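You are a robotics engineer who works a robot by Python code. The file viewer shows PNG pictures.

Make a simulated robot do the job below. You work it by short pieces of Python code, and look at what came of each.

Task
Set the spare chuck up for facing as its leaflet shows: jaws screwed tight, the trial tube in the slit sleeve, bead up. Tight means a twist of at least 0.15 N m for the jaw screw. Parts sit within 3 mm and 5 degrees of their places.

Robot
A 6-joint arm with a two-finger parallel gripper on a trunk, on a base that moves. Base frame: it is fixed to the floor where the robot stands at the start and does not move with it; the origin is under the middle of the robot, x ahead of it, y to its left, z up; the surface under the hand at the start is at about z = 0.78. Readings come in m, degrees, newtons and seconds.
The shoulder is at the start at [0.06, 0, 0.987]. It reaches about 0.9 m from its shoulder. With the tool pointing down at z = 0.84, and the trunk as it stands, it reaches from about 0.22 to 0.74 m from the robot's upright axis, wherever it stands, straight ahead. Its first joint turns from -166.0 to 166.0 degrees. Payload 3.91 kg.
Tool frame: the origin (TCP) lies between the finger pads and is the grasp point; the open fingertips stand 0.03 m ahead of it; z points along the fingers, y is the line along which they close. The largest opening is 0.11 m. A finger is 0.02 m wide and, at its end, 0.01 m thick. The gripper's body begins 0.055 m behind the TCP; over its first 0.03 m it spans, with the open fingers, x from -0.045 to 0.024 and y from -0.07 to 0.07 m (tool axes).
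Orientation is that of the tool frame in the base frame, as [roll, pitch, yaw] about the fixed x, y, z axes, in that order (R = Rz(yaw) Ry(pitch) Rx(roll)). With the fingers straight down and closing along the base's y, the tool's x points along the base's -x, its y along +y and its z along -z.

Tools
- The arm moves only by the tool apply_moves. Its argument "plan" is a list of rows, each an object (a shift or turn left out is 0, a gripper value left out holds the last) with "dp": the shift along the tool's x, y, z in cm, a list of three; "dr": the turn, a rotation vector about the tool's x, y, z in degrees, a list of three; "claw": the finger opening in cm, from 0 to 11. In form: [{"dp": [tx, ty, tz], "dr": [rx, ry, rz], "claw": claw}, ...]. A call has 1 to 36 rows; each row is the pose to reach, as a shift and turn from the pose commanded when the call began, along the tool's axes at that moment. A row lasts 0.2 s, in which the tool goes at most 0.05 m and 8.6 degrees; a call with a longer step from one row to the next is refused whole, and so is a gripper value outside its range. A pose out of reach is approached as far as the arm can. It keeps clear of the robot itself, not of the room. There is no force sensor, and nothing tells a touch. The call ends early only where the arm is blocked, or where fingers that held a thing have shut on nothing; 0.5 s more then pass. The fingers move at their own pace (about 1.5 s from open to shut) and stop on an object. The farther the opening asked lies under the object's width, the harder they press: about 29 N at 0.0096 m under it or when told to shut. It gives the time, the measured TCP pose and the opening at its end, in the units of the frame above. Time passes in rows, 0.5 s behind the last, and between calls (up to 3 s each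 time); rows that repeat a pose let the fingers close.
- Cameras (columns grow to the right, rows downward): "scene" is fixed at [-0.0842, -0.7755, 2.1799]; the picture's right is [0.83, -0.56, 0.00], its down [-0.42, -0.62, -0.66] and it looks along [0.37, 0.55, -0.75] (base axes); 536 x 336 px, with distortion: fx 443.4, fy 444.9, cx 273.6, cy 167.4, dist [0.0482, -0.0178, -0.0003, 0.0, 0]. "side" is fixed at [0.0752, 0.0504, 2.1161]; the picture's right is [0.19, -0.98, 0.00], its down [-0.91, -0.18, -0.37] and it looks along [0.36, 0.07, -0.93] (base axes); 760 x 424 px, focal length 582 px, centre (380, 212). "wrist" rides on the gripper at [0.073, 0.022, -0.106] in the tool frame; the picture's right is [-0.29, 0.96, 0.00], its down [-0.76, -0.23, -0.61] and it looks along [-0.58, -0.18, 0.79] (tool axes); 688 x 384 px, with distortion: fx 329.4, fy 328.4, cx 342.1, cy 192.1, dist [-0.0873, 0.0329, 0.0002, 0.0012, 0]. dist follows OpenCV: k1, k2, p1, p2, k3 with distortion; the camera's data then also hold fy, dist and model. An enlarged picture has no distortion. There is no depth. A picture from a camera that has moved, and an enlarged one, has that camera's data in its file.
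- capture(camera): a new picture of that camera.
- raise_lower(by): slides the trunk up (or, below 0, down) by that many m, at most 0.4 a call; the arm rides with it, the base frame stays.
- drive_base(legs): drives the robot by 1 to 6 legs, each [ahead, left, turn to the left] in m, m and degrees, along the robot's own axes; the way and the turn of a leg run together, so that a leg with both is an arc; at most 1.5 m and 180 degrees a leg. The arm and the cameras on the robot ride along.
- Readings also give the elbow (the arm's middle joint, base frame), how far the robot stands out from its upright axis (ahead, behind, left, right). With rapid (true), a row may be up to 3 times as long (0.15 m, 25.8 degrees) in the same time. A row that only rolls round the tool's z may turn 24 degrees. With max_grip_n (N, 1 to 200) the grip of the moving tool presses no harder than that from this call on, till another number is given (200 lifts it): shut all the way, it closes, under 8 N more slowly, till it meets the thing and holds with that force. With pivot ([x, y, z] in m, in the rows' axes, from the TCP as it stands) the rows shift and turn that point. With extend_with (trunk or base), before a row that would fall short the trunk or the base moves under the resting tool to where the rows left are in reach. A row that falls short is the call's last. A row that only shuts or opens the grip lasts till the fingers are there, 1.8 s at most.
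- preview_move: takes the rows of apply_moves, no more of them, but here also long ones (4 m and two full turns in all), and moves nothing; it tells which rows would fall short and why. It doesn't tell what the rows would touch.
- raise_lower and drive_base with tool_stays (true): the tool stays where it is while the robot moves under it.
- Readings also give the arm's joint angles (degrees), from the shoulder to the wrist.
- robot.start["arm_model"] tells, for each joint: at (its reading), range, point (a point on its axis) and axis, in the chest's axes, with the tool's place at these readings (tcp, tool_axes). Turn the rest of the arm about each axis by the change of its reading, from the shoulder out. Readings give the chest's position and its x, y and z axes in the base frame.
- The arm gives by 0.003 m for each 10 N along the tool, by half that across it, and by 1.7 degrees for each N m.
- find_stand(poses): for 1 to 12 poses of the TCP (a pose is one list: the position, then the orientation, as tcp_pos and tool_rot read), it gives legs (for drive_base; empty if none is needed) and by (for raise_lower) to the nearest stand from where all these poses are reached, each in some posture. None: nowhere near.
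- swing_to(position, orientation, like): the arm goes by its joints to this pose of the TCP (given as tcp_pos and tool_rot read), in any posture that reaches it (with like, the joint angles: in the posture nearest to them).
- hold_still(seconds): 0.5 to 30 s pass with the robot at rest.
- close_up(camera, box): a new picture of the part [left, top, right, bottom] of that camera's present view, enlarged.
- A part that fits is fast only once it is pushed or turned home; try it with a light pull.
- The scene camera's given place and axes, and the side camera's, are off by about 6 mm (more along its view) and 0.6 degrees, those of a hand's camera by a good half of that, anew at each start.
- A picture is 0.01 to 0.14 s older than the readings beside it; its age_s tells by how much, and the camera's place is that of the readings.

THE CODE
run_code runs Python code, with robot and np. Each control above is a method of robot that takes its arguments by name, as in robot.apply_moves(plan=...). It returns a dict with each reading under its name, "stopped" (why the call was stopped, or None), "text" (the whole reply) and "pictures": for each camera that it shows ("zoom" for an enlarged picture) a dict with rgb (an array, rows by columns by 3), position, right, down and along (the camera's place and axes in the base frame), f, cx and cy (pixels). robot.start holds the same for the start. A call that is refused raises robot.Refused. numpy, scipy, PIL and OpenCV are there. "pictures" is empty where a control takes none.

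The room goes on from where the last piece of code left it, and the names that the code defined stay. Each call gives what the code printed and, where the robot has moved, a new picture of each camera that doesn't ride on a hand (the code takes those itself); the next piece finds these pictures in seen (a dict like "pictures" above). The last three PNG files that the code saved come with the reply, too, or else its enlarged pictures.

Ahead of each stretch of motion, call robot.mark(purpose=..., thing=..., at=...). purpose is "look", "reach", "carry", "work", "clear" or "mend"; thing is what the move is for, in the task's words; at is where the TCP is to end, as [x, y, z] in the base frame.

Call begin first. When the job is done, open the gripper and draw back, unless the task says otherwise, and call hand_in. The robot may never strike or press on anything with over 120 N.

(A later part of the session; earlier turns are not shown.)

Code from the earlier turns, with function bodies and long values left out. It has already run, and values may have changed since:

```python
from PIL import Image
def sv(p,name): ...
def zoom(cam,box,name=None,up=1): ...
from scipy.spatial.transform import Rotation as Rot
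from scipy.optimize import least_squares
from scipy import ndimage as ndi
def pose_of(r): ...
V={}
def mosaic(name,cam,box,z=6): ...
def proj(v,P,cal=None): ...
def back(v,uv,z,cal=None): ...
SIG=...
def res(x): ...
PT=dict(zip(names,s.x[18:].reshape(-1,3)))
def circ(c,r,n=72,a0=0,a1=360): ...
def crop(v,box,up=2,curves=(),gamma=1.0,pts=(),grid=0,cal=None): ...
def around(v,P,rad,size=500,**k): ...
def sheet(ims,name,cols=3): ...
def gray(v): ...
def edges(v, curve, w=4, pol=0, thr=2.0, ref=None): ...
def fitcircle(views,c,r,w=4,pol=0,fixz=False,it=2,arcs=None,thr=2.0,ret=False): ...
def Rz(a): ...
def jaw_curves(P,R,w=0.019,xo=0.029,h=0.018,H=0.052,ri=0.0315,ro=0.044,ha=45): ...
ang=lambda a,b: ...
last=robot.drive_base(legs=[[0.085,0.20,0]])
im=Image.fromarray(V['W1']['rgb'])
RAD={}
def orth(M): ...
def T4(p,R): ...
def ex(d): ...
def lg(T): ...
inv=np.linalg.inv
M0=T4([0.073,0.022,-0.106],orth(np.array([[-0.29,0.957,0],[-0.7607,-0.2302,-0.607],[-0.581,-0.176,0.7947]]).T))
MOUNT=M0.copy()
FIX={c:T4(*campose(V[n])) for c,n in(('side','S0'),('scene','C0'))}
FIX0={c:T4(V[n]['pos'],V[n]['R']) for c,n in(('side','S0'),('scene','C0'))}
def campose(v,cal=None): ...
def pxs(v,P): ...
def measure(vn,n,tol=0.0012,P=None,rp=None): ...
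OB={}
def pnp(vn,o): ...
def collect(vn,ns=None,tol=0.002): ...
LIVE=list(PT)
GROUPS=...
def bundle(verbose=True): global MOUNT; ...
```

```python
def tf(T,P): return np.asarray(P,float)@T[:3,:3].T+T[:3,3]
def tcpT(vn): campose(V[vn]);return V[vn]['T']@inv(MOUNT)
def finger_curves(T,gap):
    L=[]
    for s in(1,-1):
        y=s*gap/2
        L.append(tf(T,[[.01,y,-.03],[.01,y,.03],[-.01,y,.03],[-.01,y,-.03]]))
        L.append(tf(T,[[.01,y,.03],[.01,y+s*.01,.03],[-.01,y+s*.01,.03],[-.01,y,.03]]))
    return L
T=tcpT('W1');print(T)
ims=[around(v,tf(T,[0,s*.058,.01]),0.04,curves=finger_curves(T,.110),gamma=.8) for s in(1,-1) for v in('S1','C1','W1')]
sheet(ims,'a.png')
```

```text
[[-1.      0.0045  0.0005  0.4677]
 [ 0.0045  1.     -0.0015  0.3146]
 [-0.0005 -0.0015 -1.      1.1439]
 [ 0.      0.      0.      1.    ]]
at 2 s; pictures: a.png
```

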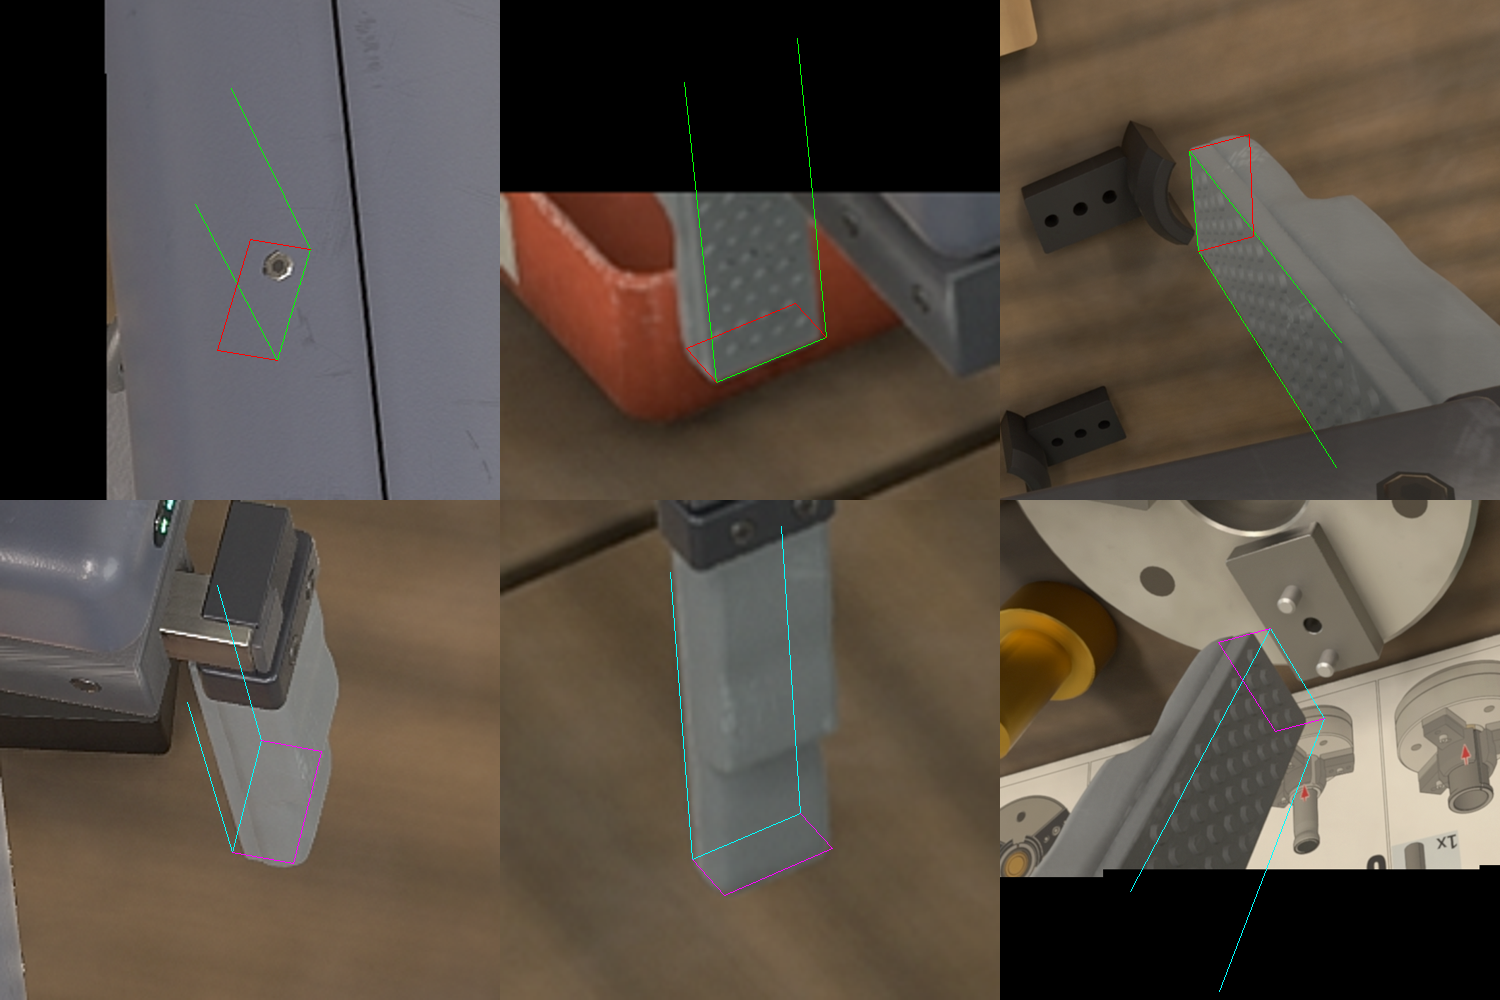

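```python
ims=[]
for s in(1,-1):
    for x in(1,-1):
        u=proj('W1',tf(T,[x*.01,s*.056,.03]));ims.append(crop('W1',[u[0]-47,u[1]-47,u[0]+48,u[1]+48],4,grid=10,gamma=.8))
T0_=tcpT('W0')
for vn,TT,s in(('C1',T,1),('C0',T0_,1),('S1',T,-1),('S0',T0_,1)):
    u=proj(vn,tf(TT,[0,s*.056,.03]));ims.append(crop(vn,[u[0]-47,u[1]-47,u[0]+48,u[1]+48],4,grid=10,gamma=.8))
sheet(ims,'a.png',4)
```

```text
at 2 s; pictures: a.png
```

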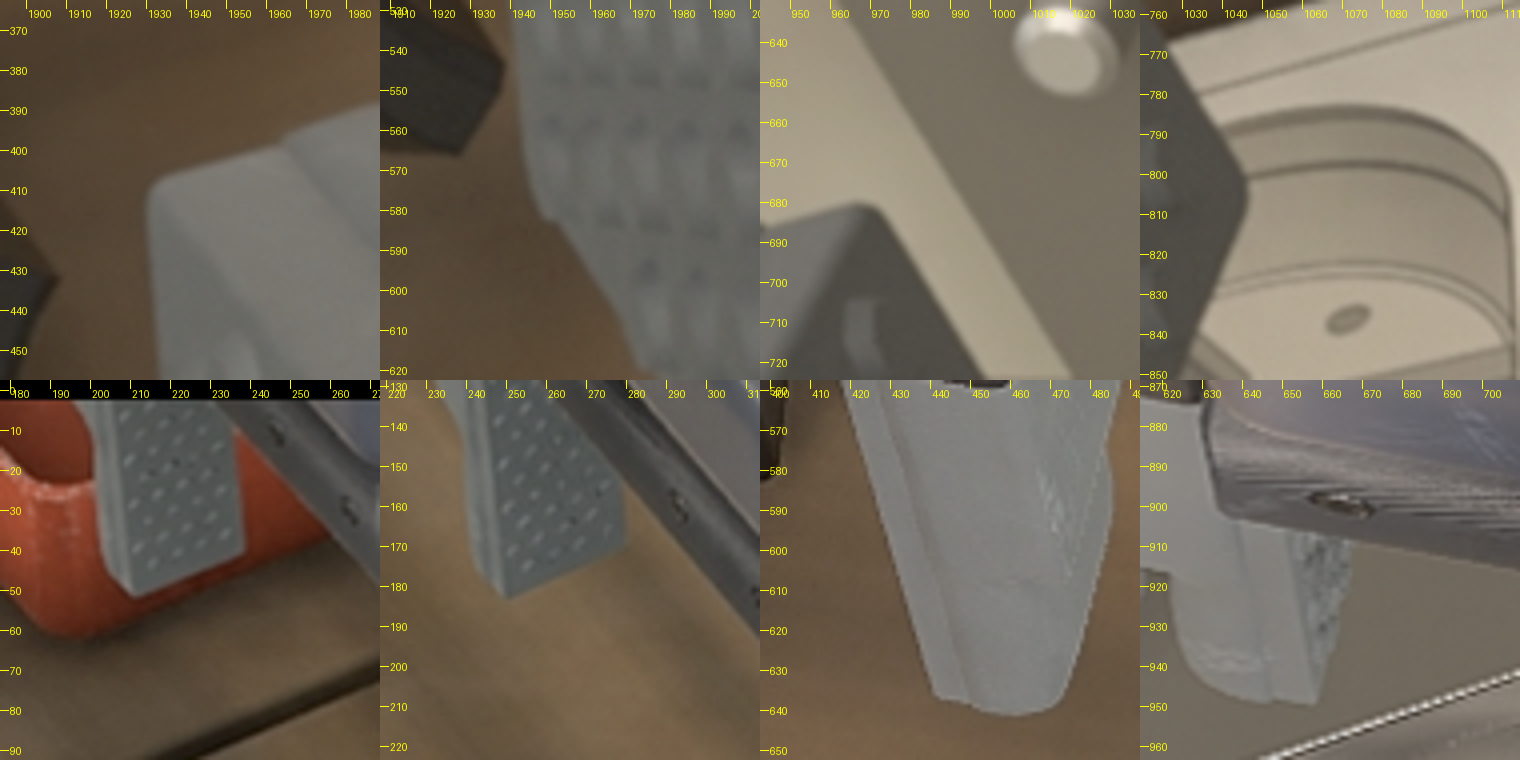

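```python
FO=[('W1','W1',1,1,(1929.3,408.3)),('W1','W1',-1,1,(1941.5,571)),('W1','W1',1,-1,(970,678.7)),('W1','W1',-1,-1,(1047.5,803.5)),
('C1','W1',1,1,(210.7,52)),('C1','W1',-1,1,(239,40)),('C0','W0',1,1,(250.3,183.5)),('C0','W0',-1,1,(280.3,170.3)),('S1','W1',1,-1,(441.5,637)),('S0','W0',1,1,(658.3,950))]
FG=np.array([.01,.0555,.03]);MN=np.zeros(6)
def bundle(verbose=True):
    global MOUNT,FG,MN
    wv=[n for n in OB if V[n]['cam']=='wrist' and len(OB[n])>=2];ns=[n for n in PT if any(n in o for o in OB.values())]
    vs=[n for n in OB if OB[n] and (V[n]['cam']!='wrist' or n in wv)]
    P0=np.array([PT[n] for n in ns]);T0={n:V[n]['T'].copy() for n in wv}
    sr=np.array([.0007]*3+[np.radians(.1)]*3)
    pre={vn:([ns.index(n) for n in OB[vn]],np.array(list(OB[vn].values())),np.array([(0.15+0.03*pxs(vn,PT[n]))*(2 if n[0] in 'ps' else 1) for n in OB[vn]])) for vn in vs}
    def f(x,info=False):
        FIX['side']=FIX0['side']@ex(x[:6]);FIX['scene']=FIX0['scene']@ex(x[6:12]);M=M0@ex(x[12:18]);Mi=inv(M);Mni=inv(M0@ex(x[18:24]));fg=x[24:27]
        r=[x[:6]/SIG['side'],x[6:12]/SIG['scene'],x[12:18]/SIG['wrist'],x[18:24]/np.array([.0003]*3+[.0015]*3),(fg-[.01,.0555,.03])/[.002,.002,.0007]]
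        for i,n in enumerate(wv):
            v=V[n];v['T']=T0[n]@ex(x[27+6*i:33+6*i]);Ti=inv(v['T']@Mi)
            a=lg(Ti@T4(*v['tcp']));b=lg(Ti@T4(v['pos'],v['R'])@Mni);r+=[a/sr,b/sr]
            if info: print(n,'read',np.round(a[:3]*1e3,1),np.round(np.degrees(a[3:]),2),'cam',np.round(b[:3]*1e3,1),np.round(np.degrees(b[3:]),2))
        for vn,wn,sx,sy,u in FO:
            e=proj(vn,tf(V[wn]['T']@Mi,fg*[sx,sy,1]))-u;r.append(e/(1.5 if vn[0]=='W' else .6))
            if info and verbose>2: print(vn,e)
        P=P0+x[27+6*len(wv):].reshape(-1,3);r.append(((P-P0)/0.02).ravel())
        for vn in vs:
            ii,U,sg=pre[vn];e=proj(vn,P[ii])-U;r.append((e/sg[:,None]).ravel())
            if info and verbose>1: print(vn,'rms %.2f'%np.sqrt((e**2).mean()),ns[ii[np.abs(e).max(1).argmax()]],'%.1f'%np.abs(e).max())
        for g in GROUPS:
            z=P[[ns.index(n) for n in g if n in ns],2]
            if len(z): r.append((z-z.mean())/0.0001)
        return np.concatenate(r)
    x0=np.concatenate([lg(inv(FIX0['side'])@FIX['side']),lg(inv(FIX0['scene'])@FIX['scene']),lg(inv(M0)@MOUNT),MN,FG,np.zeros(6*len(wv)+3*len(ns))])
    s=least_squares(f,x0,x_scale=.001,loss='soft_l1',f_scale=2,max_nfev=15);f(s.x,verbose)
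    MOUNT=M0@ex(s.x[12:18]);MN=s.x[18:24];FG=s.x[24:27]
    for n,p in zip(ns,P0+s.x[27+6*len(wv):].reshape(-1,3)): PT[n]=p
    print('cost',round(s.cost,1),len(s.fun),'mount',np.round(s.x[12:15]*1e3,2),np.round(np.degrees(s.x[15:18]),2),'fg',FG)
bundle(3)
for n in PT: print(n,PT[n])
print(tcpT('W1'))
```

```text
W0 read [ 0.4 -0.3 -0.2] [-0.05 -0.04  0.03] cam [-0.1  0.8 -0. ] [ 0.03  0.06 -0.05]
W1 read [ 0.5 -0.7 -0.5] [-0.    0.03 -0.05] cam [-0.9  0.4  0.9] [-0.01 -0.05  0.06]
W1 [-0.4924  0.3552]
W1 [1.7759 0.0859]
W1 [ 0.3917 -0.4663]
W1 [0.1479 0.0832]
C1 [ 0.2252 -0.2288]
C1 [-0.2394  0.4142]
C0 [-0.2539  0.106 ]
C0 [-0.0454 -0.3767]
S1 [0.1643 0.1833]
S0 [0.5158 0.0235]
S0 rms 0.10 s3 0.3
S1 rms 0.11 s1 0.4
C0 rms 0.12 s1 0.5
C1 rms 0.08 s2 0.2
W0 rms 0.10 s1 0.2
W1 rms 0.09 s2 0.2
cost 19.9 374 mount [1.79 0.42 1.36] [-0.    0.05  0.11] fg [0.0097 0.0561 0.0299]
Am [0.7966 0.3517 0.7964]
Ao [0.7934 0.3695 0.7964]
Bi [0.6193 0.3987 0.7964]
Bm [0.6218 0.3808 0.7964]
Bo [0.6243 0.363  0.7964]
Ci [ 0.4754 -0.1288  0.7964]
Cm [ 0.4588 -0.1217  0.7964]
Co [ 0.4422 -0.1146  0.7964]
brass [ 0.5745 -0.0434  0.8869]
d1 [0.5355 0.2078 0.8569]
d2 [0.4234 0.1412 0.8569]
d3 [0.5371 0.0774 0.8569]
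h1 [0.4602 0.2068 0.8703]
h2 [0.574  0.143  0.8703]
h3 [0.4618 0.0764 0.8703]
p1i [0.4686 0.1909 0.885 ]
p1o [0.4501 0.2221 0.885 ]
p2i [0.555  0.1425 0.885 ]
p2o [0.5904 0.1431 0.8833]
p3i [0.469  0.0917 0.8839]
p3o [0.4521 0.0605 0.885 ]
s1 [0.496  0.3446 0.8157]
s2 [0.4559 0.3444 0.8157]
s3 [0.4156 0.3442 0.8156]
sleeve [ 0.4691 -0.0312  0.8877]
tube [ 0.3629 -0.0715  0.9684]
[[-1.      0.0044  0.0005  0.4677]
 [ 0.0044  1.     -0.0018  0.3146]
 [-0.0005 -0.0018 -1.      1.1439]
 [ 0.      0.      0.      1.    ]]
at 2 s; pictures: none, as the robot has not moved
```

```python
for n in [n for n in PT if n[0]=='p']:
    LIVE.remove(n)
    for o in OB.values(): o.pop(n,None)
RD=np.diag([-1.,1,-1])
CMD=tcpT('W1').copy();CLAW=11.0
def psi_of(T,near=0):
    a=np.degrees(np.arctan2(-T[1,0],-T[0,0]));return a+360*np.round((near-a)/360)
PSI=psi_of(CMD)
def mkT(s):  # x,y,z,psi,tilt about base x, tilt about base y
    return T4(s[:3],Rot.from_rotvec([s[4],s[5],0],degrees=True).as_matrix()@Rz(s[3])@RD)
def state(T,near):
    z=-T[:3,2];ax=np.cross([0,0,1],z);n=np.linalg.norm(ax);rv=ax/max(n,1e-12)*np.arcsin(min(n,1))
    R=Rot.from_rotvec(-rv).as_matrix()@T[:3,:3]
    return np.array([*T[:3,3],psi_of(R,near),*np.degrees(rv[:2])])
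def cur(): return state(CMD,PSI)
def wp(p=None,psi=None,claw=None,v=0.042,tilt=None,w=8.0): return dict(p=p,psi=psi,claw=claw,v=v,tilt=tilt,w=w)
def path(wps,blend=0.9,ease=1.2):
    S=[np.append(cur(),CLAW)];L=[]
    for q in wps:
        s=S[-1].copy()
        if q['p'] is not None: s[:3]=q['p']
        if q['psi'] is not None: s[3]=q['psi']
        if q['tilt'] is not None: s[4:6]=q['tilt']
        if q['claw'] is not None: s[6]=q['claw']
        d=s-S[-1];L.append(max(np.linalg.norm(d[:3])/q['v'],np.linalg.norm(d[3:6])/q['w'],1e-3));S.append(s)
    S=np.array(S);t=np.concatenate([[0],np.cumsum(L)]);D=np.diff(S,axis=0)/np.array(L)[:,None]
    def at(u):
        s=np.array([np.interp(u,t,S[:,k]) for k in range(7)])
        for i in range(1,len(L)):
            b=min(blend,L[i-1]/2,L[i]/2);e=b-abs(u-t[i])
            if e>0: s=s+(D[i]-D[i-1])*e*e/(4*b)
        return s
    e=min(ease,t[-1]);N=max(1,int(np.ceil(t[-1]+e-1e-6)));tt=np.linspace(0,N,N*20+1)
    vel=np.clip(np.minimum(tt,N-tt)/max(e,1e-6),0,1) if e>0 else np.ones_like(tt);u=np.concatenate([[0],np.cumsum((vel[1:]+vel[:-1])/2)]);u=u/u[-1]*t[-1]
    return [at(x) for x in u[20::20]]
def torows(SS):
    Ci=inv(CMD);rows=[]
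    for s in SS:
        d=lg(Ci@mkT(s));rows.append(dict(dp=[float(x) for x in d[:3]*100],dr=[float(x) for x in np.degrees(d[3:])],claw=float(np.clip(s[6],0,11))))
    return rows
LOG=[]
def run(SS,quiet=False,**k):
    global CMD,PSI,CLAW,last
    rows=torows(SS)
    if all(abs(r['claw']-CLAW)<1e-6 for r in rows):
        for r in rows: r.pop('claw')
    last=robot.apply_moves(plan=rows,**k)
    CMD=mkT(SS[-1]);PSI=SS[-1][3];CLAW=float(np.clip(SS[-1][6],0,11))
    s=state(T4(*pose_of(last)),PSI);LOG.append((cur(),s))
    if last['stopped']: print('STOPPED',last['text'])
    if not quiet: print(len(rows),'rows t',last['clock'],'cmd',cur(),'read-cmd',np.round((s-cur())*[1e3,1e3,1e3,1,1,1],2),'gap',last['finger_gap'],'q',last['joint angles'],'chest z',last['chest position'][2])
    return last
def go(*wps,blend=0.9,ease=1.2,**k): return run(path(wps,blend,ease),**k)
def prev(*wps,**k): print(robot.preview_move(plan=torows(path(wps,**k)))['text'])
def grip(c,n=1,**k): return run([np.append(cur(),c)]*n,**k)
NW=[1]
def look(box=[0,0,688,260],z=3,ns=None,tol=0.002):
    NW[0]+=1;n='W%d'%NW[0];v=mosaic(n,'wrist',box,z);v['cmd']=cur();got=collect(n,ns,tol)
    if len(got)>=2: pnp(n,OB[n])
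    s=state(tcpT(n),PSI);print(n,got,'vis',s,'vis-cmd',np.round((s-cur())*[1e3,1e3,1e3,1,1,1],2));return n
def show(n,name='a.png',w=1400,**k):
    v=V[n];h_,w_=v['rgb'].shape[:2];crop(v,[0,0,w_,h_],w/w_,**k).save(name)
b=PT['brass'];g=np.array([b[0],b[1],b[2]+0.002])
W=[wp([b[0],b[1],0.975],0,6.4,tilt=[0,0]),wp(g,v=0.022)]
prev(*W)
robot.mark(purpose='reach',thing='brass stop of the leaflet',at=list(map(float,g)))
go(*W,blend=1.5)
print(last['text'],list(last['pictures']))
n=look();show(n)
```

```text
every row is in reach
15 rows t 5.9 cmd [ 0.5745 -0.0434  0.8889  0.      0.     -0.    ] read-cmd [-0.36  0.11 -1.39  0.   -0.1   0.1 ] gap 0.0638 q [29.4, 40.4, 0.0, 78.7, -0.2, 60.9, -29.5] chest z 0.9873
clock: 5.9
tcp_pos: [0.5741, -0.0433, 0.8875]
tool_rot: [-179.9, -0.1, -180.0]
finger_gap: 0.0638
joint angles: [29.4, 40.4, 0.0, 78.7, -0.2, 60.9, -29.5]
elbow: [0.3308, 0.0943, 1.2845]
joints allow a turn about the tool's z of: [200.0, -140.0]
trunk travel left (down, up): [-0.427, 0.163]
robot x, y, heading: [0.0849, 0.1971, -0.3]
stands out: [0.545, 0.296, 0.296, 0.298]
chest position: [0.0875, 0.1994, 0.9873]
chest axes: [[1.0, -0.0032, -0.0007], [0.0032, 1.0, 0.0001], [0.0007, -0.0001, 1.0]] []
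W2 ['brass'] vis [ 0.574  -0.0451  0.8889 -0.1114 -0.0473  0.0461] vis-cmd [-0.48 -1.69  0.   -0.11 -0.05  0.05]
at 6 s; pictures: scene, side, a.png
```

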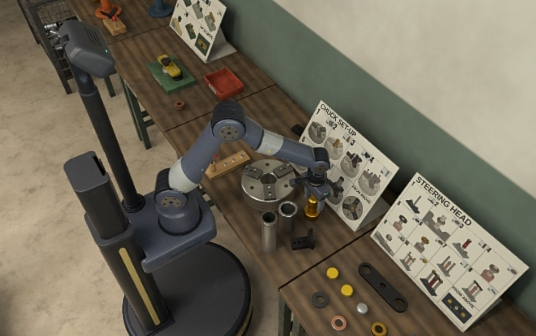

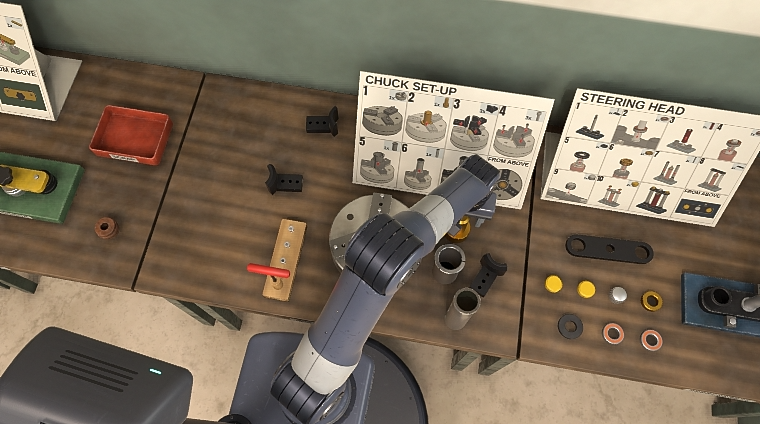

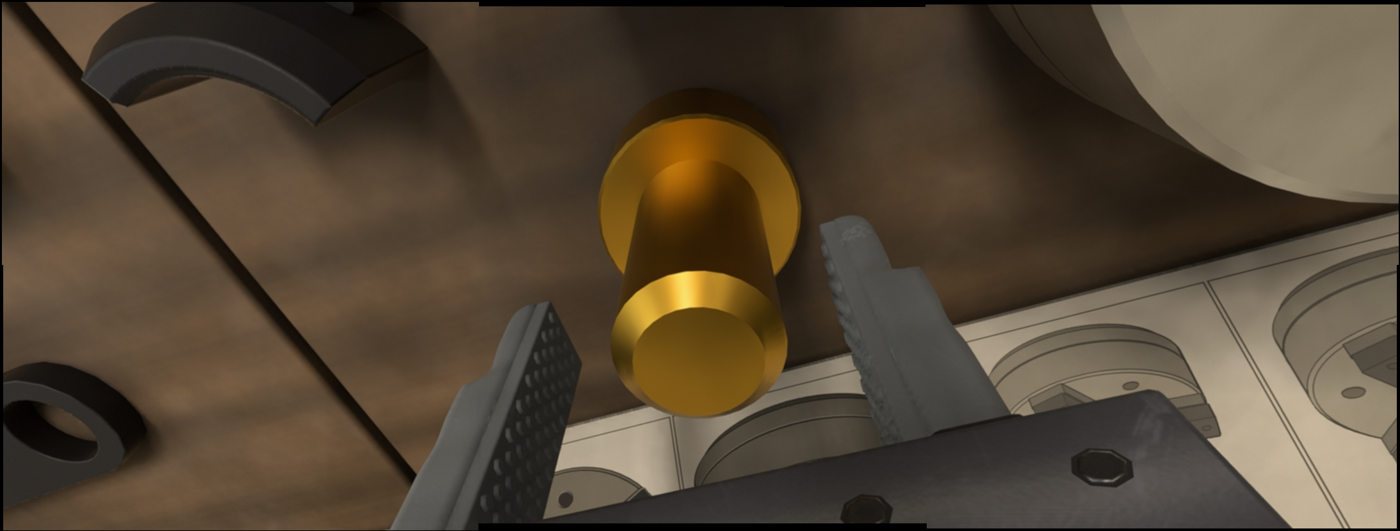

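```python
c,r,e=fitcircle(['W2'],PT['brass'],.0135,6,0,True);print(tf(inv(tcpT('W2')),c),r,e)
c,r,e=fitcircle(['W2','S0','C0','W0','W1'],PT['brass']-[0,0,.005],.0185,4,0);print(c,r,e)
c,r,e=fitcircle(['W2','S0','C0','W0','W1'],PT['brass']-[0,0,.076],.03,4,-1);print(c,r,e)
c,r,e=fitcircle(['S1','C0','W0','W1'],(PT['d1']+PT['d2']+PT['d3'])/3-[0,0,.002],.031,3,1);print(c,r,e)
mosaic('C2','scene',[275,140,364,230]);show('C2',w=1000)
```

```text
[-0.0005  0.0017  0.002 ] 0.013738577793606013 0.021990479070036623
[ 0.5744 -0.0434  0.8818] 0.018638571989705144 0.11070050600315087
[ 0.5745 -0.0434  0.8112] 0.030210304334633425 0.11880822124787221
[0.4987 0.1421 0.855 ] 0.03124507593167693 0.06456010618443447
at 6 s; pictures: a.png
```

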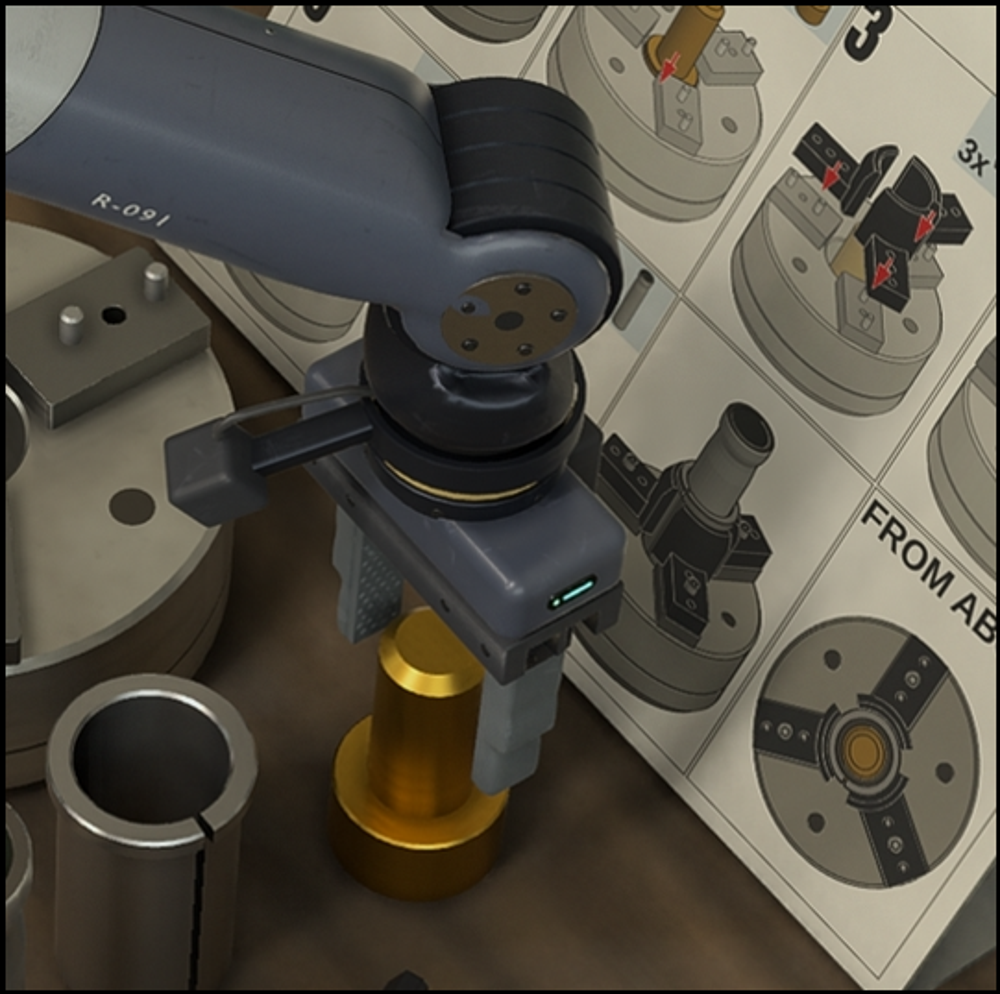

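```python
grip(0)
LIVE.remove('brass')
CC=(PT['d1']+PT['d2']+PT['d3'])/3;print(CC)
c0=cur();hov=np.array([CC[0],CC[1],c0[2]+(0.868-0.779)])
robot.mark(purpose='carry',thing='brass stop of the leaflet',at=[float(CC[0]),float(CC[1]),0.902])
go(wp([c0[0],c0[1],c0[2]+0.145],v=0.035),wp([CC[0],CC[1],c0[2]+0.145],v=0.035),wp(hov,v=0.02),blend=0.8)
n=look();show(n)
mosaic('C3','scene',[225,140,314,215]);show('C3','b.png',w=1000)
```

```text
1 rows t 6.9 cmd [ 0.5745 -0.0434  0.8889  0.      0.     -0.    ] read-cmd [-0.26  1.01 -0.39  0.1  -0.1   0.3 ] gap 0.0366 q [29.3, 40.3, 0.0, 78.9, -0.1, 61.0, -29.4] chest z 0.9873
[0.4987 0.1421 0.8569]
14 rows t 10.1 cmd [ 0.4987  0.1421  0.9779  0.      0.     -0.    ] read-cmd [-0.6  -1.84  1.31  0.   -0.1   0.3 ] gap 0.0366 q [9.2, 14.4, 0.0, 99.5, 0.0, 66.4, -9.3] chest z 0.9873
W3 ['Bi', 'Bm', 'Bo', 'd1', 'h3', 'sleeve'] vis [ 0.4985  0.1408  0.9773 -0.1241 -0.0057  0.2421] vis-cmd [-0.21 -1.3  -0.58 -0.12 -0.01  0.24]
at 10 s; pictures: scene, side, a.png, b.png
```

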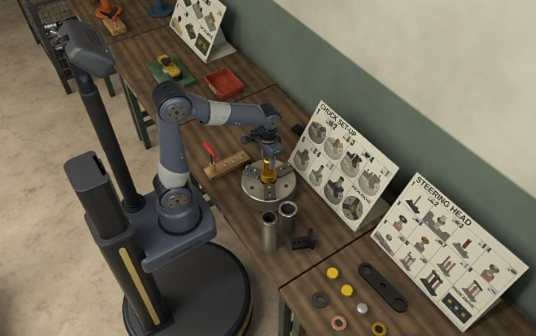

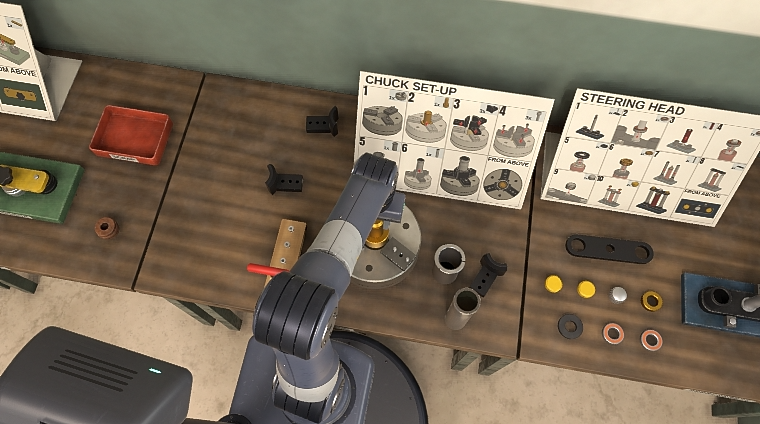

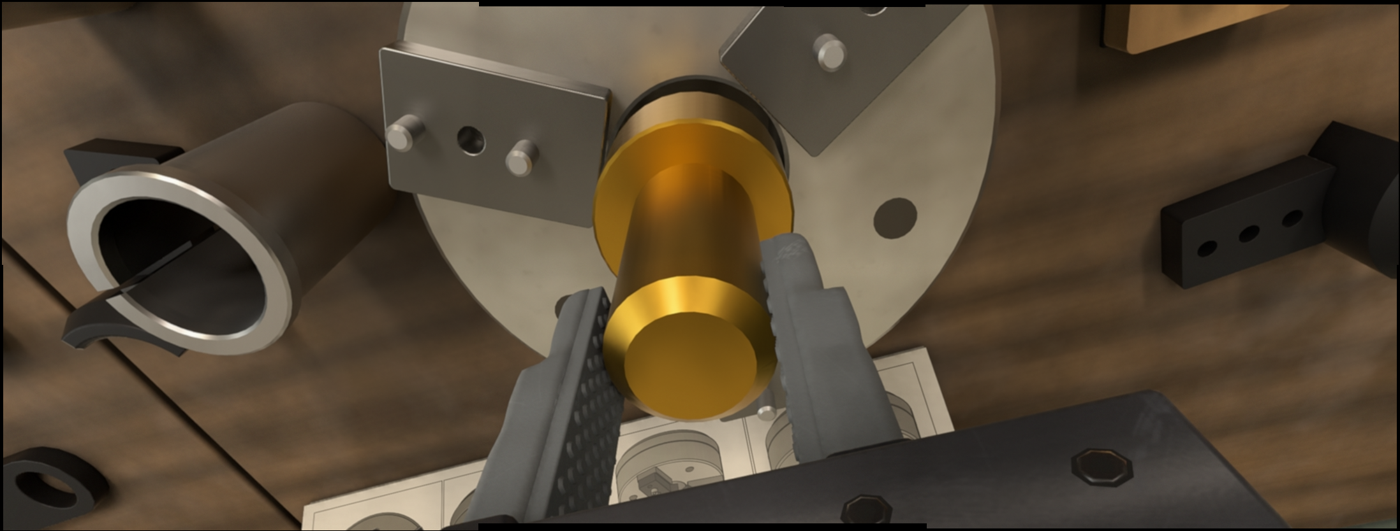

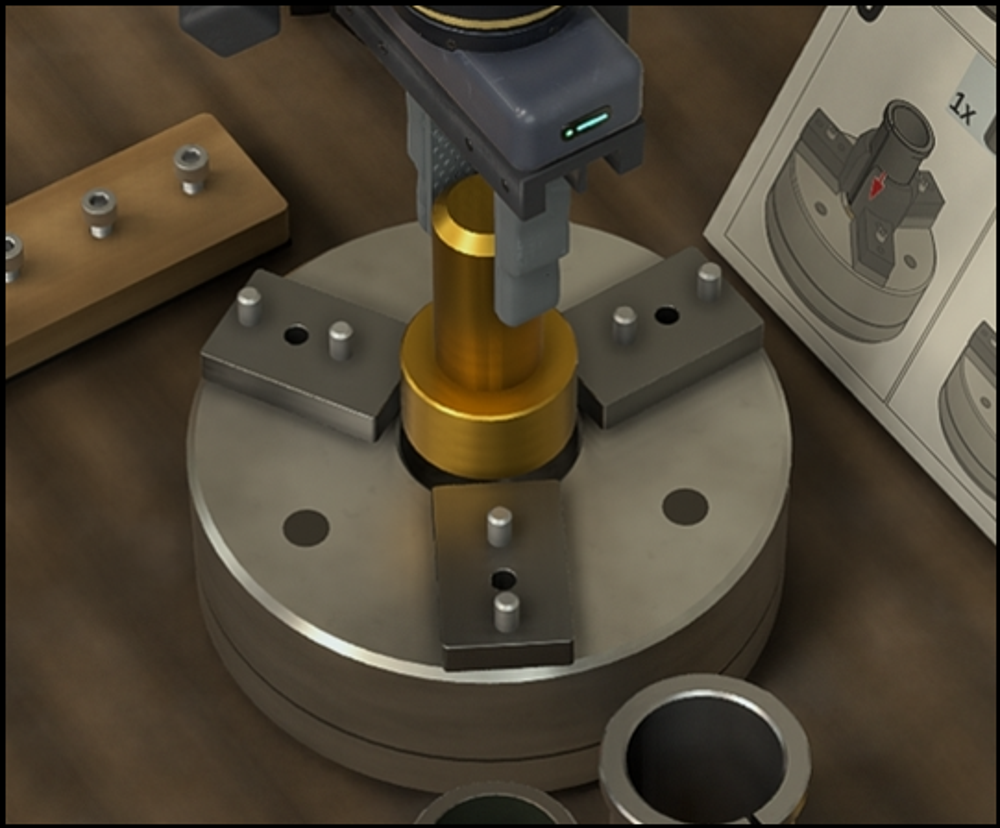

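```python
T=tcpT('W3');top=tf(T,[0,0,.002])
c1,r,e=fitcircle(['W3','C3'],top,.01374,6,0);print(c1,c1-CC,r,e,tf(inv(T),c1))
c2,r,e=fitcircle(['W3','C3'],top-[0,0,.0757],.0302,5,0);print(c2,c2-CC,r,e,tf(inv(T),c2))
sheet([around(v,CC-[0,0,.02],0.04,size=700,curves=[circ([CC[0],CC[1],z],.03125) for z in(.785,.790,.795)],gamma=.8) for v in('W0','S1')]+[around(v,CC-[0,0,.02],0.04,size=700,gamma=.8) for v in('W0','S1')],'a.png',2)
```

```text
[0.4983 0.1409 0.977 ] [-0.0004 -0.0012  0.1201] 0.013494635502813932 0.05201957148795455 [0.0002 0.0001 0.0003]
[0.4982 0.141  0.9016] [-0.0005 -0.0011  0.0447] 0.03023278875944689 0.07016567563216183 [-0.      0.0002  0.0757]
at 10 s; pictures: a.png
```

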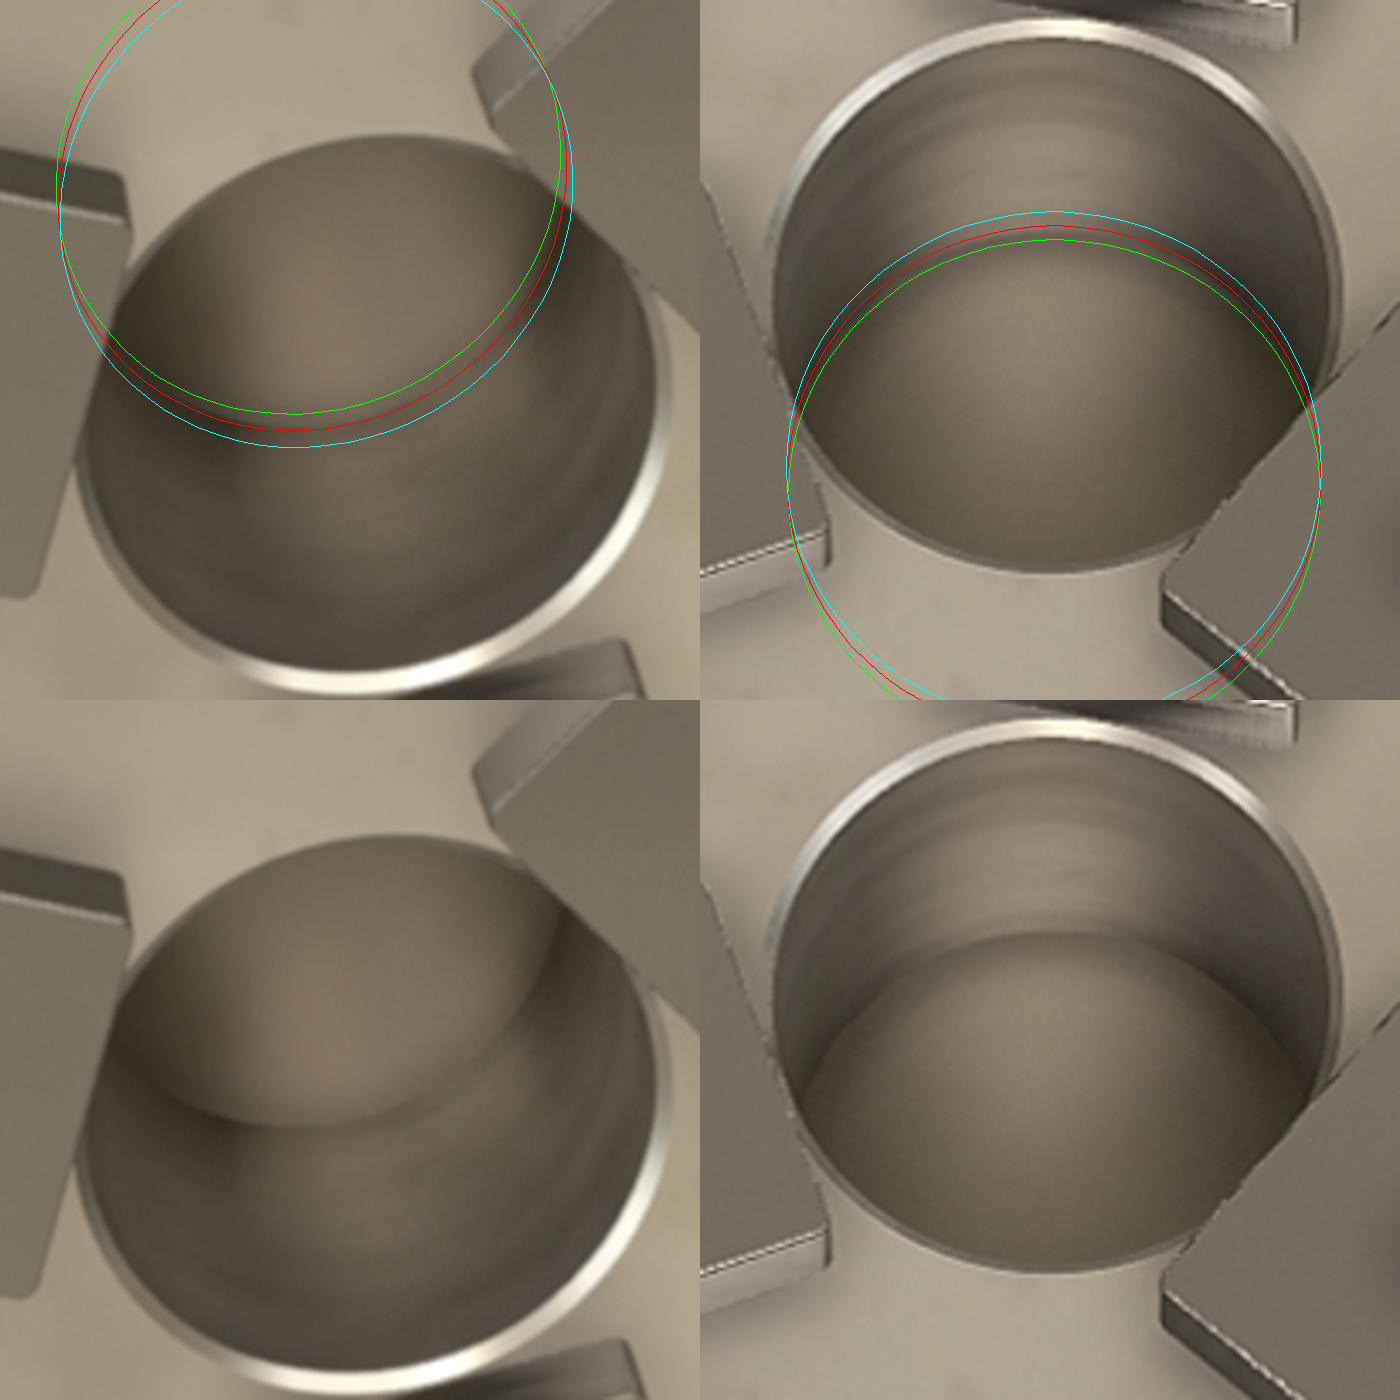

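```python
def sync(n,rot=True):
    global CMD,PSI
    T=tcpT(n)
    if rot: CMD=T.copy();PSI=state(CMD,PSI)[3]
    else: CMD=CMD.copy();CMD[:3,3]=T[:3,3]
sync('W3')
go(wp([CC[0],CC[1],0.970],0,v=0.008,tilt=[0,0]),wp([CC[0],CC[1],0.955],v=0.008),wp([CC[0],CC[1],0.905],v=0.016),wp([CC[0],CC[1],0.8955],v=0.006))
n=look();show(n)
mosaic('C4','scene',[225,150,314,206])
T=tcpT(n);c1,r,e=fitcircle([n,'C4'],tf(T,[0,0,.0003]),.0135,6,0);print(c1,c1-CC,r,e,tf(inv(T),c1))
```

```text
9 rows t 12.1 cmd [ 0.4987  0.1421  0.8955  0.      0.     -0.    ] read-cmd [ 0.2   0.46  3.6   0.1   0.1  -0.1 ] gap 0.0366 q [9.0, 22.3, 0.0, 105.9, 0.2, 51.7, -9.2] chest z 0.9874
W4 ['Bo', 'd1', 'h1', 'h3'] vis [ 0.4993  0.1427  0.8973 -0.1082  0.0668 -0.1892] vis-cmd [ 0.65  0.61  1.77 -0.11  0.07 -0.19]
[0.4994 0.1428 0.8967] [0.0007 0.0007 0.0398] 0.013573708709305852 0.03329238915903733 [-0.      0.      0.0005]
at 12 s; pictures: scene, side, a.png
```

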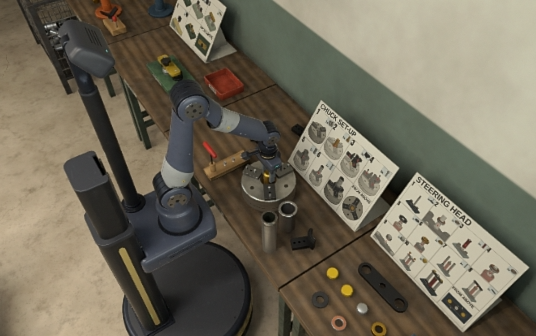

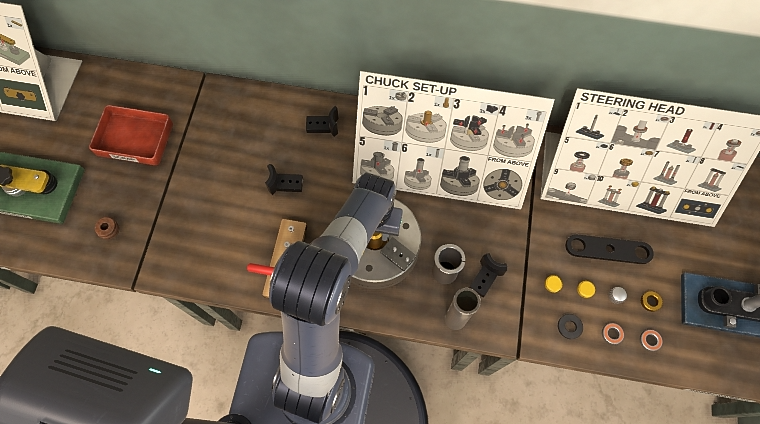

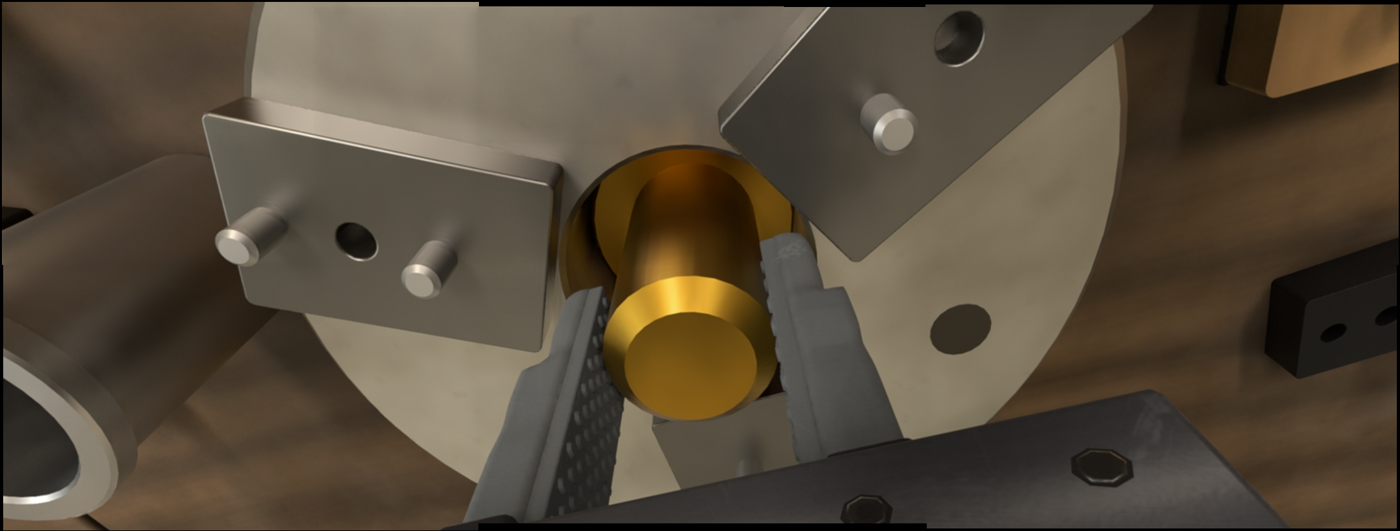

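```python
PT['Ai']=2*PT['Am']-PT['Ao'];RAD['Ai']=(0.0043,1);LIVE.append('Ai');GROUPS[3].append('Ai')
for vn in('S0','S1','W1'):
    u=measure(vn,'Ai')
    if u is not None: OB[vn]['Ai']=u
bundle(1);CC=(PT['d1']+PT['d2']+PT['d3'])/3
def tri(obs_):
    A=np.zeros((3,3));b=np.zeros(3)
    for v,uv in obs_:
        v=V[v] if isinstance(v,str) else v;o,_=campose(v);d=back(v,uv,0.)-o;d/=np.linalg.norm(d);M=np.eye(3)-np.outer(d,d);A+=M;b+=M@o
    return np.linalg.solve(A,b)
print('leaflet top-left',tri([(dict(cam='side',f=1646.4,cx=168,cy=415.5),(111,17)),(dict(cam='scene',f=444,cx=273.6,cy=167.4),(320,100))]))
JA={j:ang(PT[j+'o'],PT[j+'i']) for j in 'ABC'};print(JA,CC,{h:(ang(PT[h],CC),np.linalg.norm((PT[h]-CC)[:2])) for h in('h1','h2','h3')})
ZT=PT['Am'][2]-0.0175
U=lambda a: np.array([np.cos(np.radians(a)),np.sin(np.radians(a)),0])
g=PT['Am']-0.015*U(JA['A']);g[2]=ZT+0.0365;print(g)
robot.mark(purpose='clear',thing='brass stop of the leaflet',at=[float(CC[0]),float(CC[1]),0.95])
grip(4.4)
robot.mark(purpose='reach',thing='jaw',at=list(map(float,g)))
W=[wp([CC[0],CC[1],0.915],0,4.6,v=0.025),wp([CC[0],CC[1],0.955],0,5.6,v=0.035),wp([0.63,0.325,0.94],-45,6.4),wp([g[0],g[1],0.89],JA['A']-180),wp(g,v=0.02)]
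prev(*W);go(*W)
n=look();show(n,gamma=.7)
```

```text
W0 read [ 0.5 -0.4  0.2] [-0.06 -0.07  0.09] cam [-0.   0.7  0.3] [ 0.    0.03 -0.01]
W1 read [ 0.2 -0.2 -0.2] [-0.03  0.    0.  ] cam [-1.3  0.7  1.1] [-0.04 -0.07  0.09]
W3 read [ 0.  -0.7 -0.9] [ 0.06  0.04 -0.06] cam [-0.8 -0.   0.2] [ 0.07 -0.02 -0.02]
W4 read [ 0.1 -0.2 -0.6] [-0.04  0.04 -0.15] cam [ 1.2  0.4 -0. ] [0.02 0.03 0.01]
cost 27.9 402 mount [1.76 0.26 1.83] [-0.03  0.05  0.13] fg [0.0097 0.0559 0.03  ]
leaflet top-left [0.7981 0.2329 1.0491]
{'A': np.float64(100.4402646805177), 'B': np.float64(-81.90520295244613), 'C': np.float64(156.91673284838157)} [0.4984 0.1422 0.8581] {'h1': (np.float64(120.8048766254878), np.float64(0.07501082388913473)), 'h2': (np.float64(0.7012427612961282), np.float64(0.07503247752315162)), 'h3': (np.float64(-119.24110379844284), np.float64(0.07512145511284765))}
[0.7979 0.3366 0.8169]
1 rows t 12.7 cmd [ 0.4987  0.1421  0.8955  0.      0.     -0.    ] read-cmd [-1.2   0.46  1.8  -0.    0.1  -0.  ] gap 0.0437 q [9.0, 22.5, 0.0, 106.0, 0.1, 51.5, -9.2] chest z 0.9875
every row is in reach
17 rows t 16.9 cmd [  0.7979   0.3366   0.8169 -79.5597   0.      -0.    ] read-cmd [-1.16  0.55  2.04  0.26  0.12 -0.08] gap 0.0643 q [-12.1, 73.4, 0.0, 27.8, 0.1, 78.7, 91.3] chest z 0.9864
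W5 ['Am', 'Ao', 'Ai'] vis [  0.7976   0.3379   0.8187 -79.389   -0.0179   0.0359] vis-cmd [-0.24  1.3   1.82  0.17 -0.02  0.04]
at 17 s; pictures: scene, side, a.png
```

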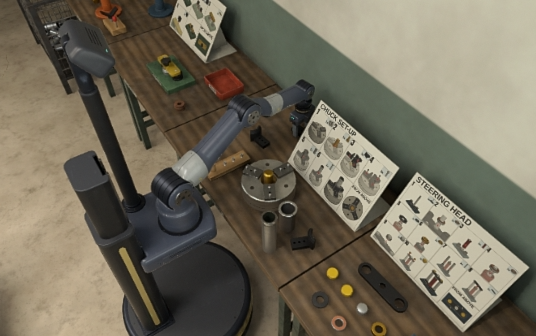

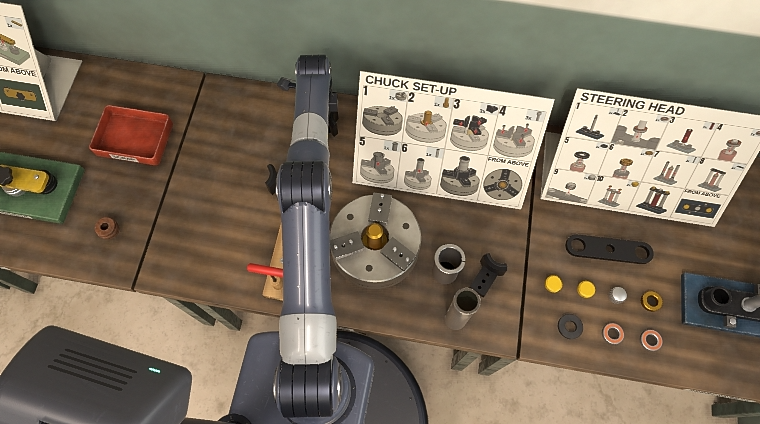

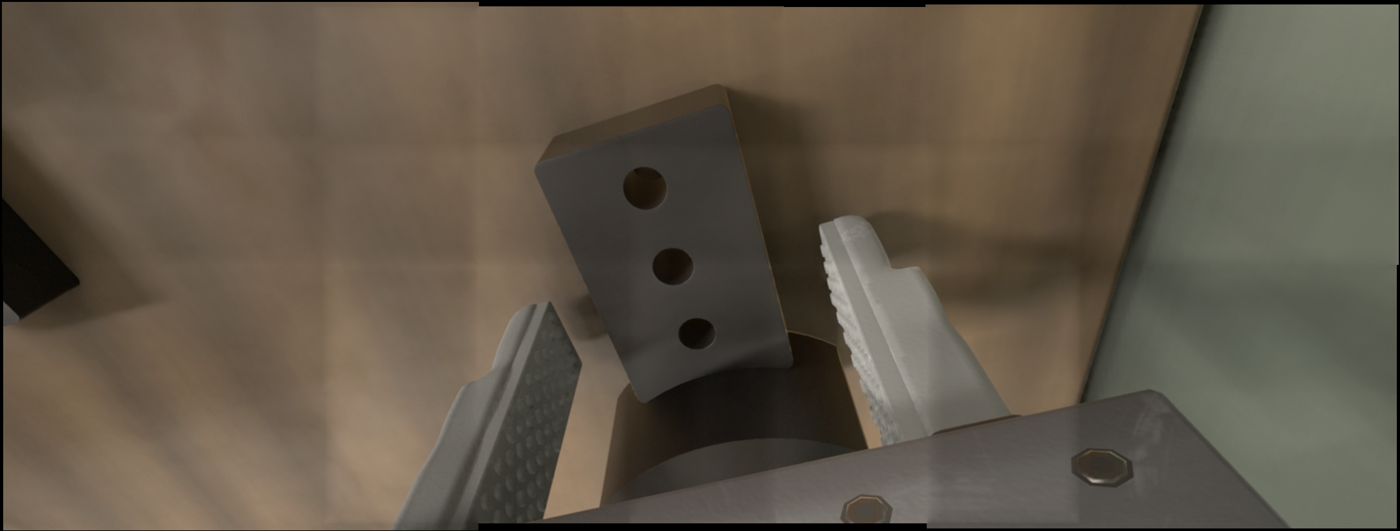

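```python
def line(a,b,n=30): return np.linspace(np.array(a,float),np.array(b,float),n)
def edges2(v,curve,w,pol,ref,thr=0.6):
    uv=proj(v,curve);tg=np.gradient(uv,axis=0);n=np.stack([tg[:,1],-tg[:,0]],-1);n/=np.linalg.norm(n,axis=1)[:,None]
    n*=np.sign(((uv-proj(v,ref))*n).sum(1))[:,None]
    s=np.arange(-w,w+.01,0.25);pp=uv[:,None]+n[:,None]*s[None,:,None]
    I=ndi.map_coordinates(gray(v),[pp[...,1],pp[...,0]],order=1)
    G=ndi.gaussian_filter1d(I,2,axis=1,order=1,mode='nearest')*4
    G=np.abs(G) if pol==0 else G*pol
    k=G.argmax(1);i=np.arange(len(k));ok=(G[i,k]>thr)&(k>1)&(k<len(s)-2)&(I.min(1)>0.01)
    kk=np.clip(k,1,len(s)-2);a,b,c_=G[i,kk-1],G[i,kk],G[i,kk+1]
    off=s[kk]+0.25*0.5*(a-c_)/(a-2*b+c_-1e-9)
    return ok,(uv+n*off[:,None])[ok],n[ok]
def efit(model,x0,sig,ws=(1.5,0.8,0.5),thr=0.6,rep=False):
    # model(x) -> list of (view, curve, pol, ref); ws in mm
    x0=np.array(x0,float);x=x0.copy();sig=np.array(sig,float)
    for w in ws:
        E=[edges2(V[v],c,max(2,w*pxs(v,c[len(c)//2])),pol,ref,thr) for v,c,pol,ref in model(x)]
        def parts(x): return [((proj(v,c[ok])-q)*n).sum(1) for (v,c,pol,ref),(ok,q,n) in zip(model(x),E)]
        def f(x):
            e=np.concatenate(parts(x));e=np.sign(e)*np.sqrt(np.log1p((e/0.8)**2))
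            return np.concatenate([e*0.6,(x-x0)/sig])
        s=least_squares(f,x,x_scale=sig);x=s.x
    pp=parts(x);sd=np.sqrt(np.diag(inv(s.jac.T@s.jac)))
    if rep: print('inl',[(int((np.abs(e)<1).sum()),round(float(np.median(e)),1) if len(e) else None) for e in pp])
    return x,sd
JD=dict(w=.020,xo=.029,h=.0175,r=.0044,rm=.0044)
def jaw_model(T,views,D=None,inner=False):
    D=D or JD;w,xo,h=D['w'],D['xo'],D['h'];L=[]
    for v in views:
        o=tf(inv(T),campose(V[v])[0])
        for x in(-.018,0,.018): L.append((v,tf(T,circ([x,0,0],D['rm'] if x==0 else D['r'],40,0,351)),1,tf(T,[x,0,0])))
        for s in(1,-1): L.append((v,tf(T,line([D.get('x0',-.03),s*w,0],[xo-.003,s*w,0])),0,T[:3,3]))
        L.append((v,tf(T,line([xo,-w+.003,0],[xo,w-.003,0])),0,T[:3,3]))
        if o[0]>xo: L.append((v,tf(T,line([xo,-w+.003,-h],[xo,w-.003,-h])),1,tf(T,[0,0,-h])))
        if abs(o[1])>w+.02: s=np.sign(o[1]);L.append((v,tf(T,line([D.get('x0',-.03),s*w,-h],[xo-.003,s*w,-h])),1,tf(T,[0,0,-h])))
    return L
TA=T4(PT['Am'],Rz(JA['A']));TB=T4(PT['Bm'],Rz(JA['B']));TC=T4(PT['Cm'],Rz(JA['C']))
ks=list(JD)
mm=lambda x: jaw_model(TA,['W5'],dict(zip(ks,x)))+jaw_model(TC,['W0','C0'],dict(zip(ks,x)))+jaw_model(TB,['W3','C1'],dict(zip(ks,x)))
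x,sd=efit(mm,list(JD.values()),[.002]*5,rep=True);JD=dict(zip(ks,x));print(JD,sd)
around('W5',PT['Am'],.045,900,curves=[m[1] for m in jaw_model(TA,['W5'])],gamma=.6).save('a.png')
print(inv(tcpT('W5'))@TA)
```

```text
inl [(40, -0.1), (40, -0.3), (40, -0.5), (6, 1.3), (0, -2.9), (21, -0.2), (30, 0.3), (40, 0.3), (40, 0.4), (40, 0.4), (30, 0.6), (24, -0.1), (30, -0.5), (30, 0.1), (22, -0.2), (40, 0.1), (40, 0.1), (40, 0.0), (30, -0.2), (30, 0.2), (18, -0.2), (30, 0.1), (30, -0.1), (40, 0.3), (40, 0.3), (40, 0.2), (30, 0.2), (30, -0.6), (30, -0.1), (30, -0.2), (30, 0.0), (40, 0.1), (40, 0.1), (40, 0.1), (24, -0.0), (27, -0.3), (30, -0.1), (30, -0.2), (30, 0.0)]
{'w': np.float64(0.020052556114051805), 'xo': np.float64(0.02903332803212209), 'h': np.float64(0.017597625126376096), 'r': np.float64(0.0042979159809044985), 'rm': np.float64(0.004395058245731665)} [0.     0.     0.0001 0.     0.    ]
[[ 1.      0.003  -0.0002  0.0137]
 [ 0.003  -1.     -0.0007  0.0001]
 [-0.0002  0.0007 -1.      0.0208]
 [ 0.      0.      0.      1.    ]]
at 17 s; pictures: a.png
```

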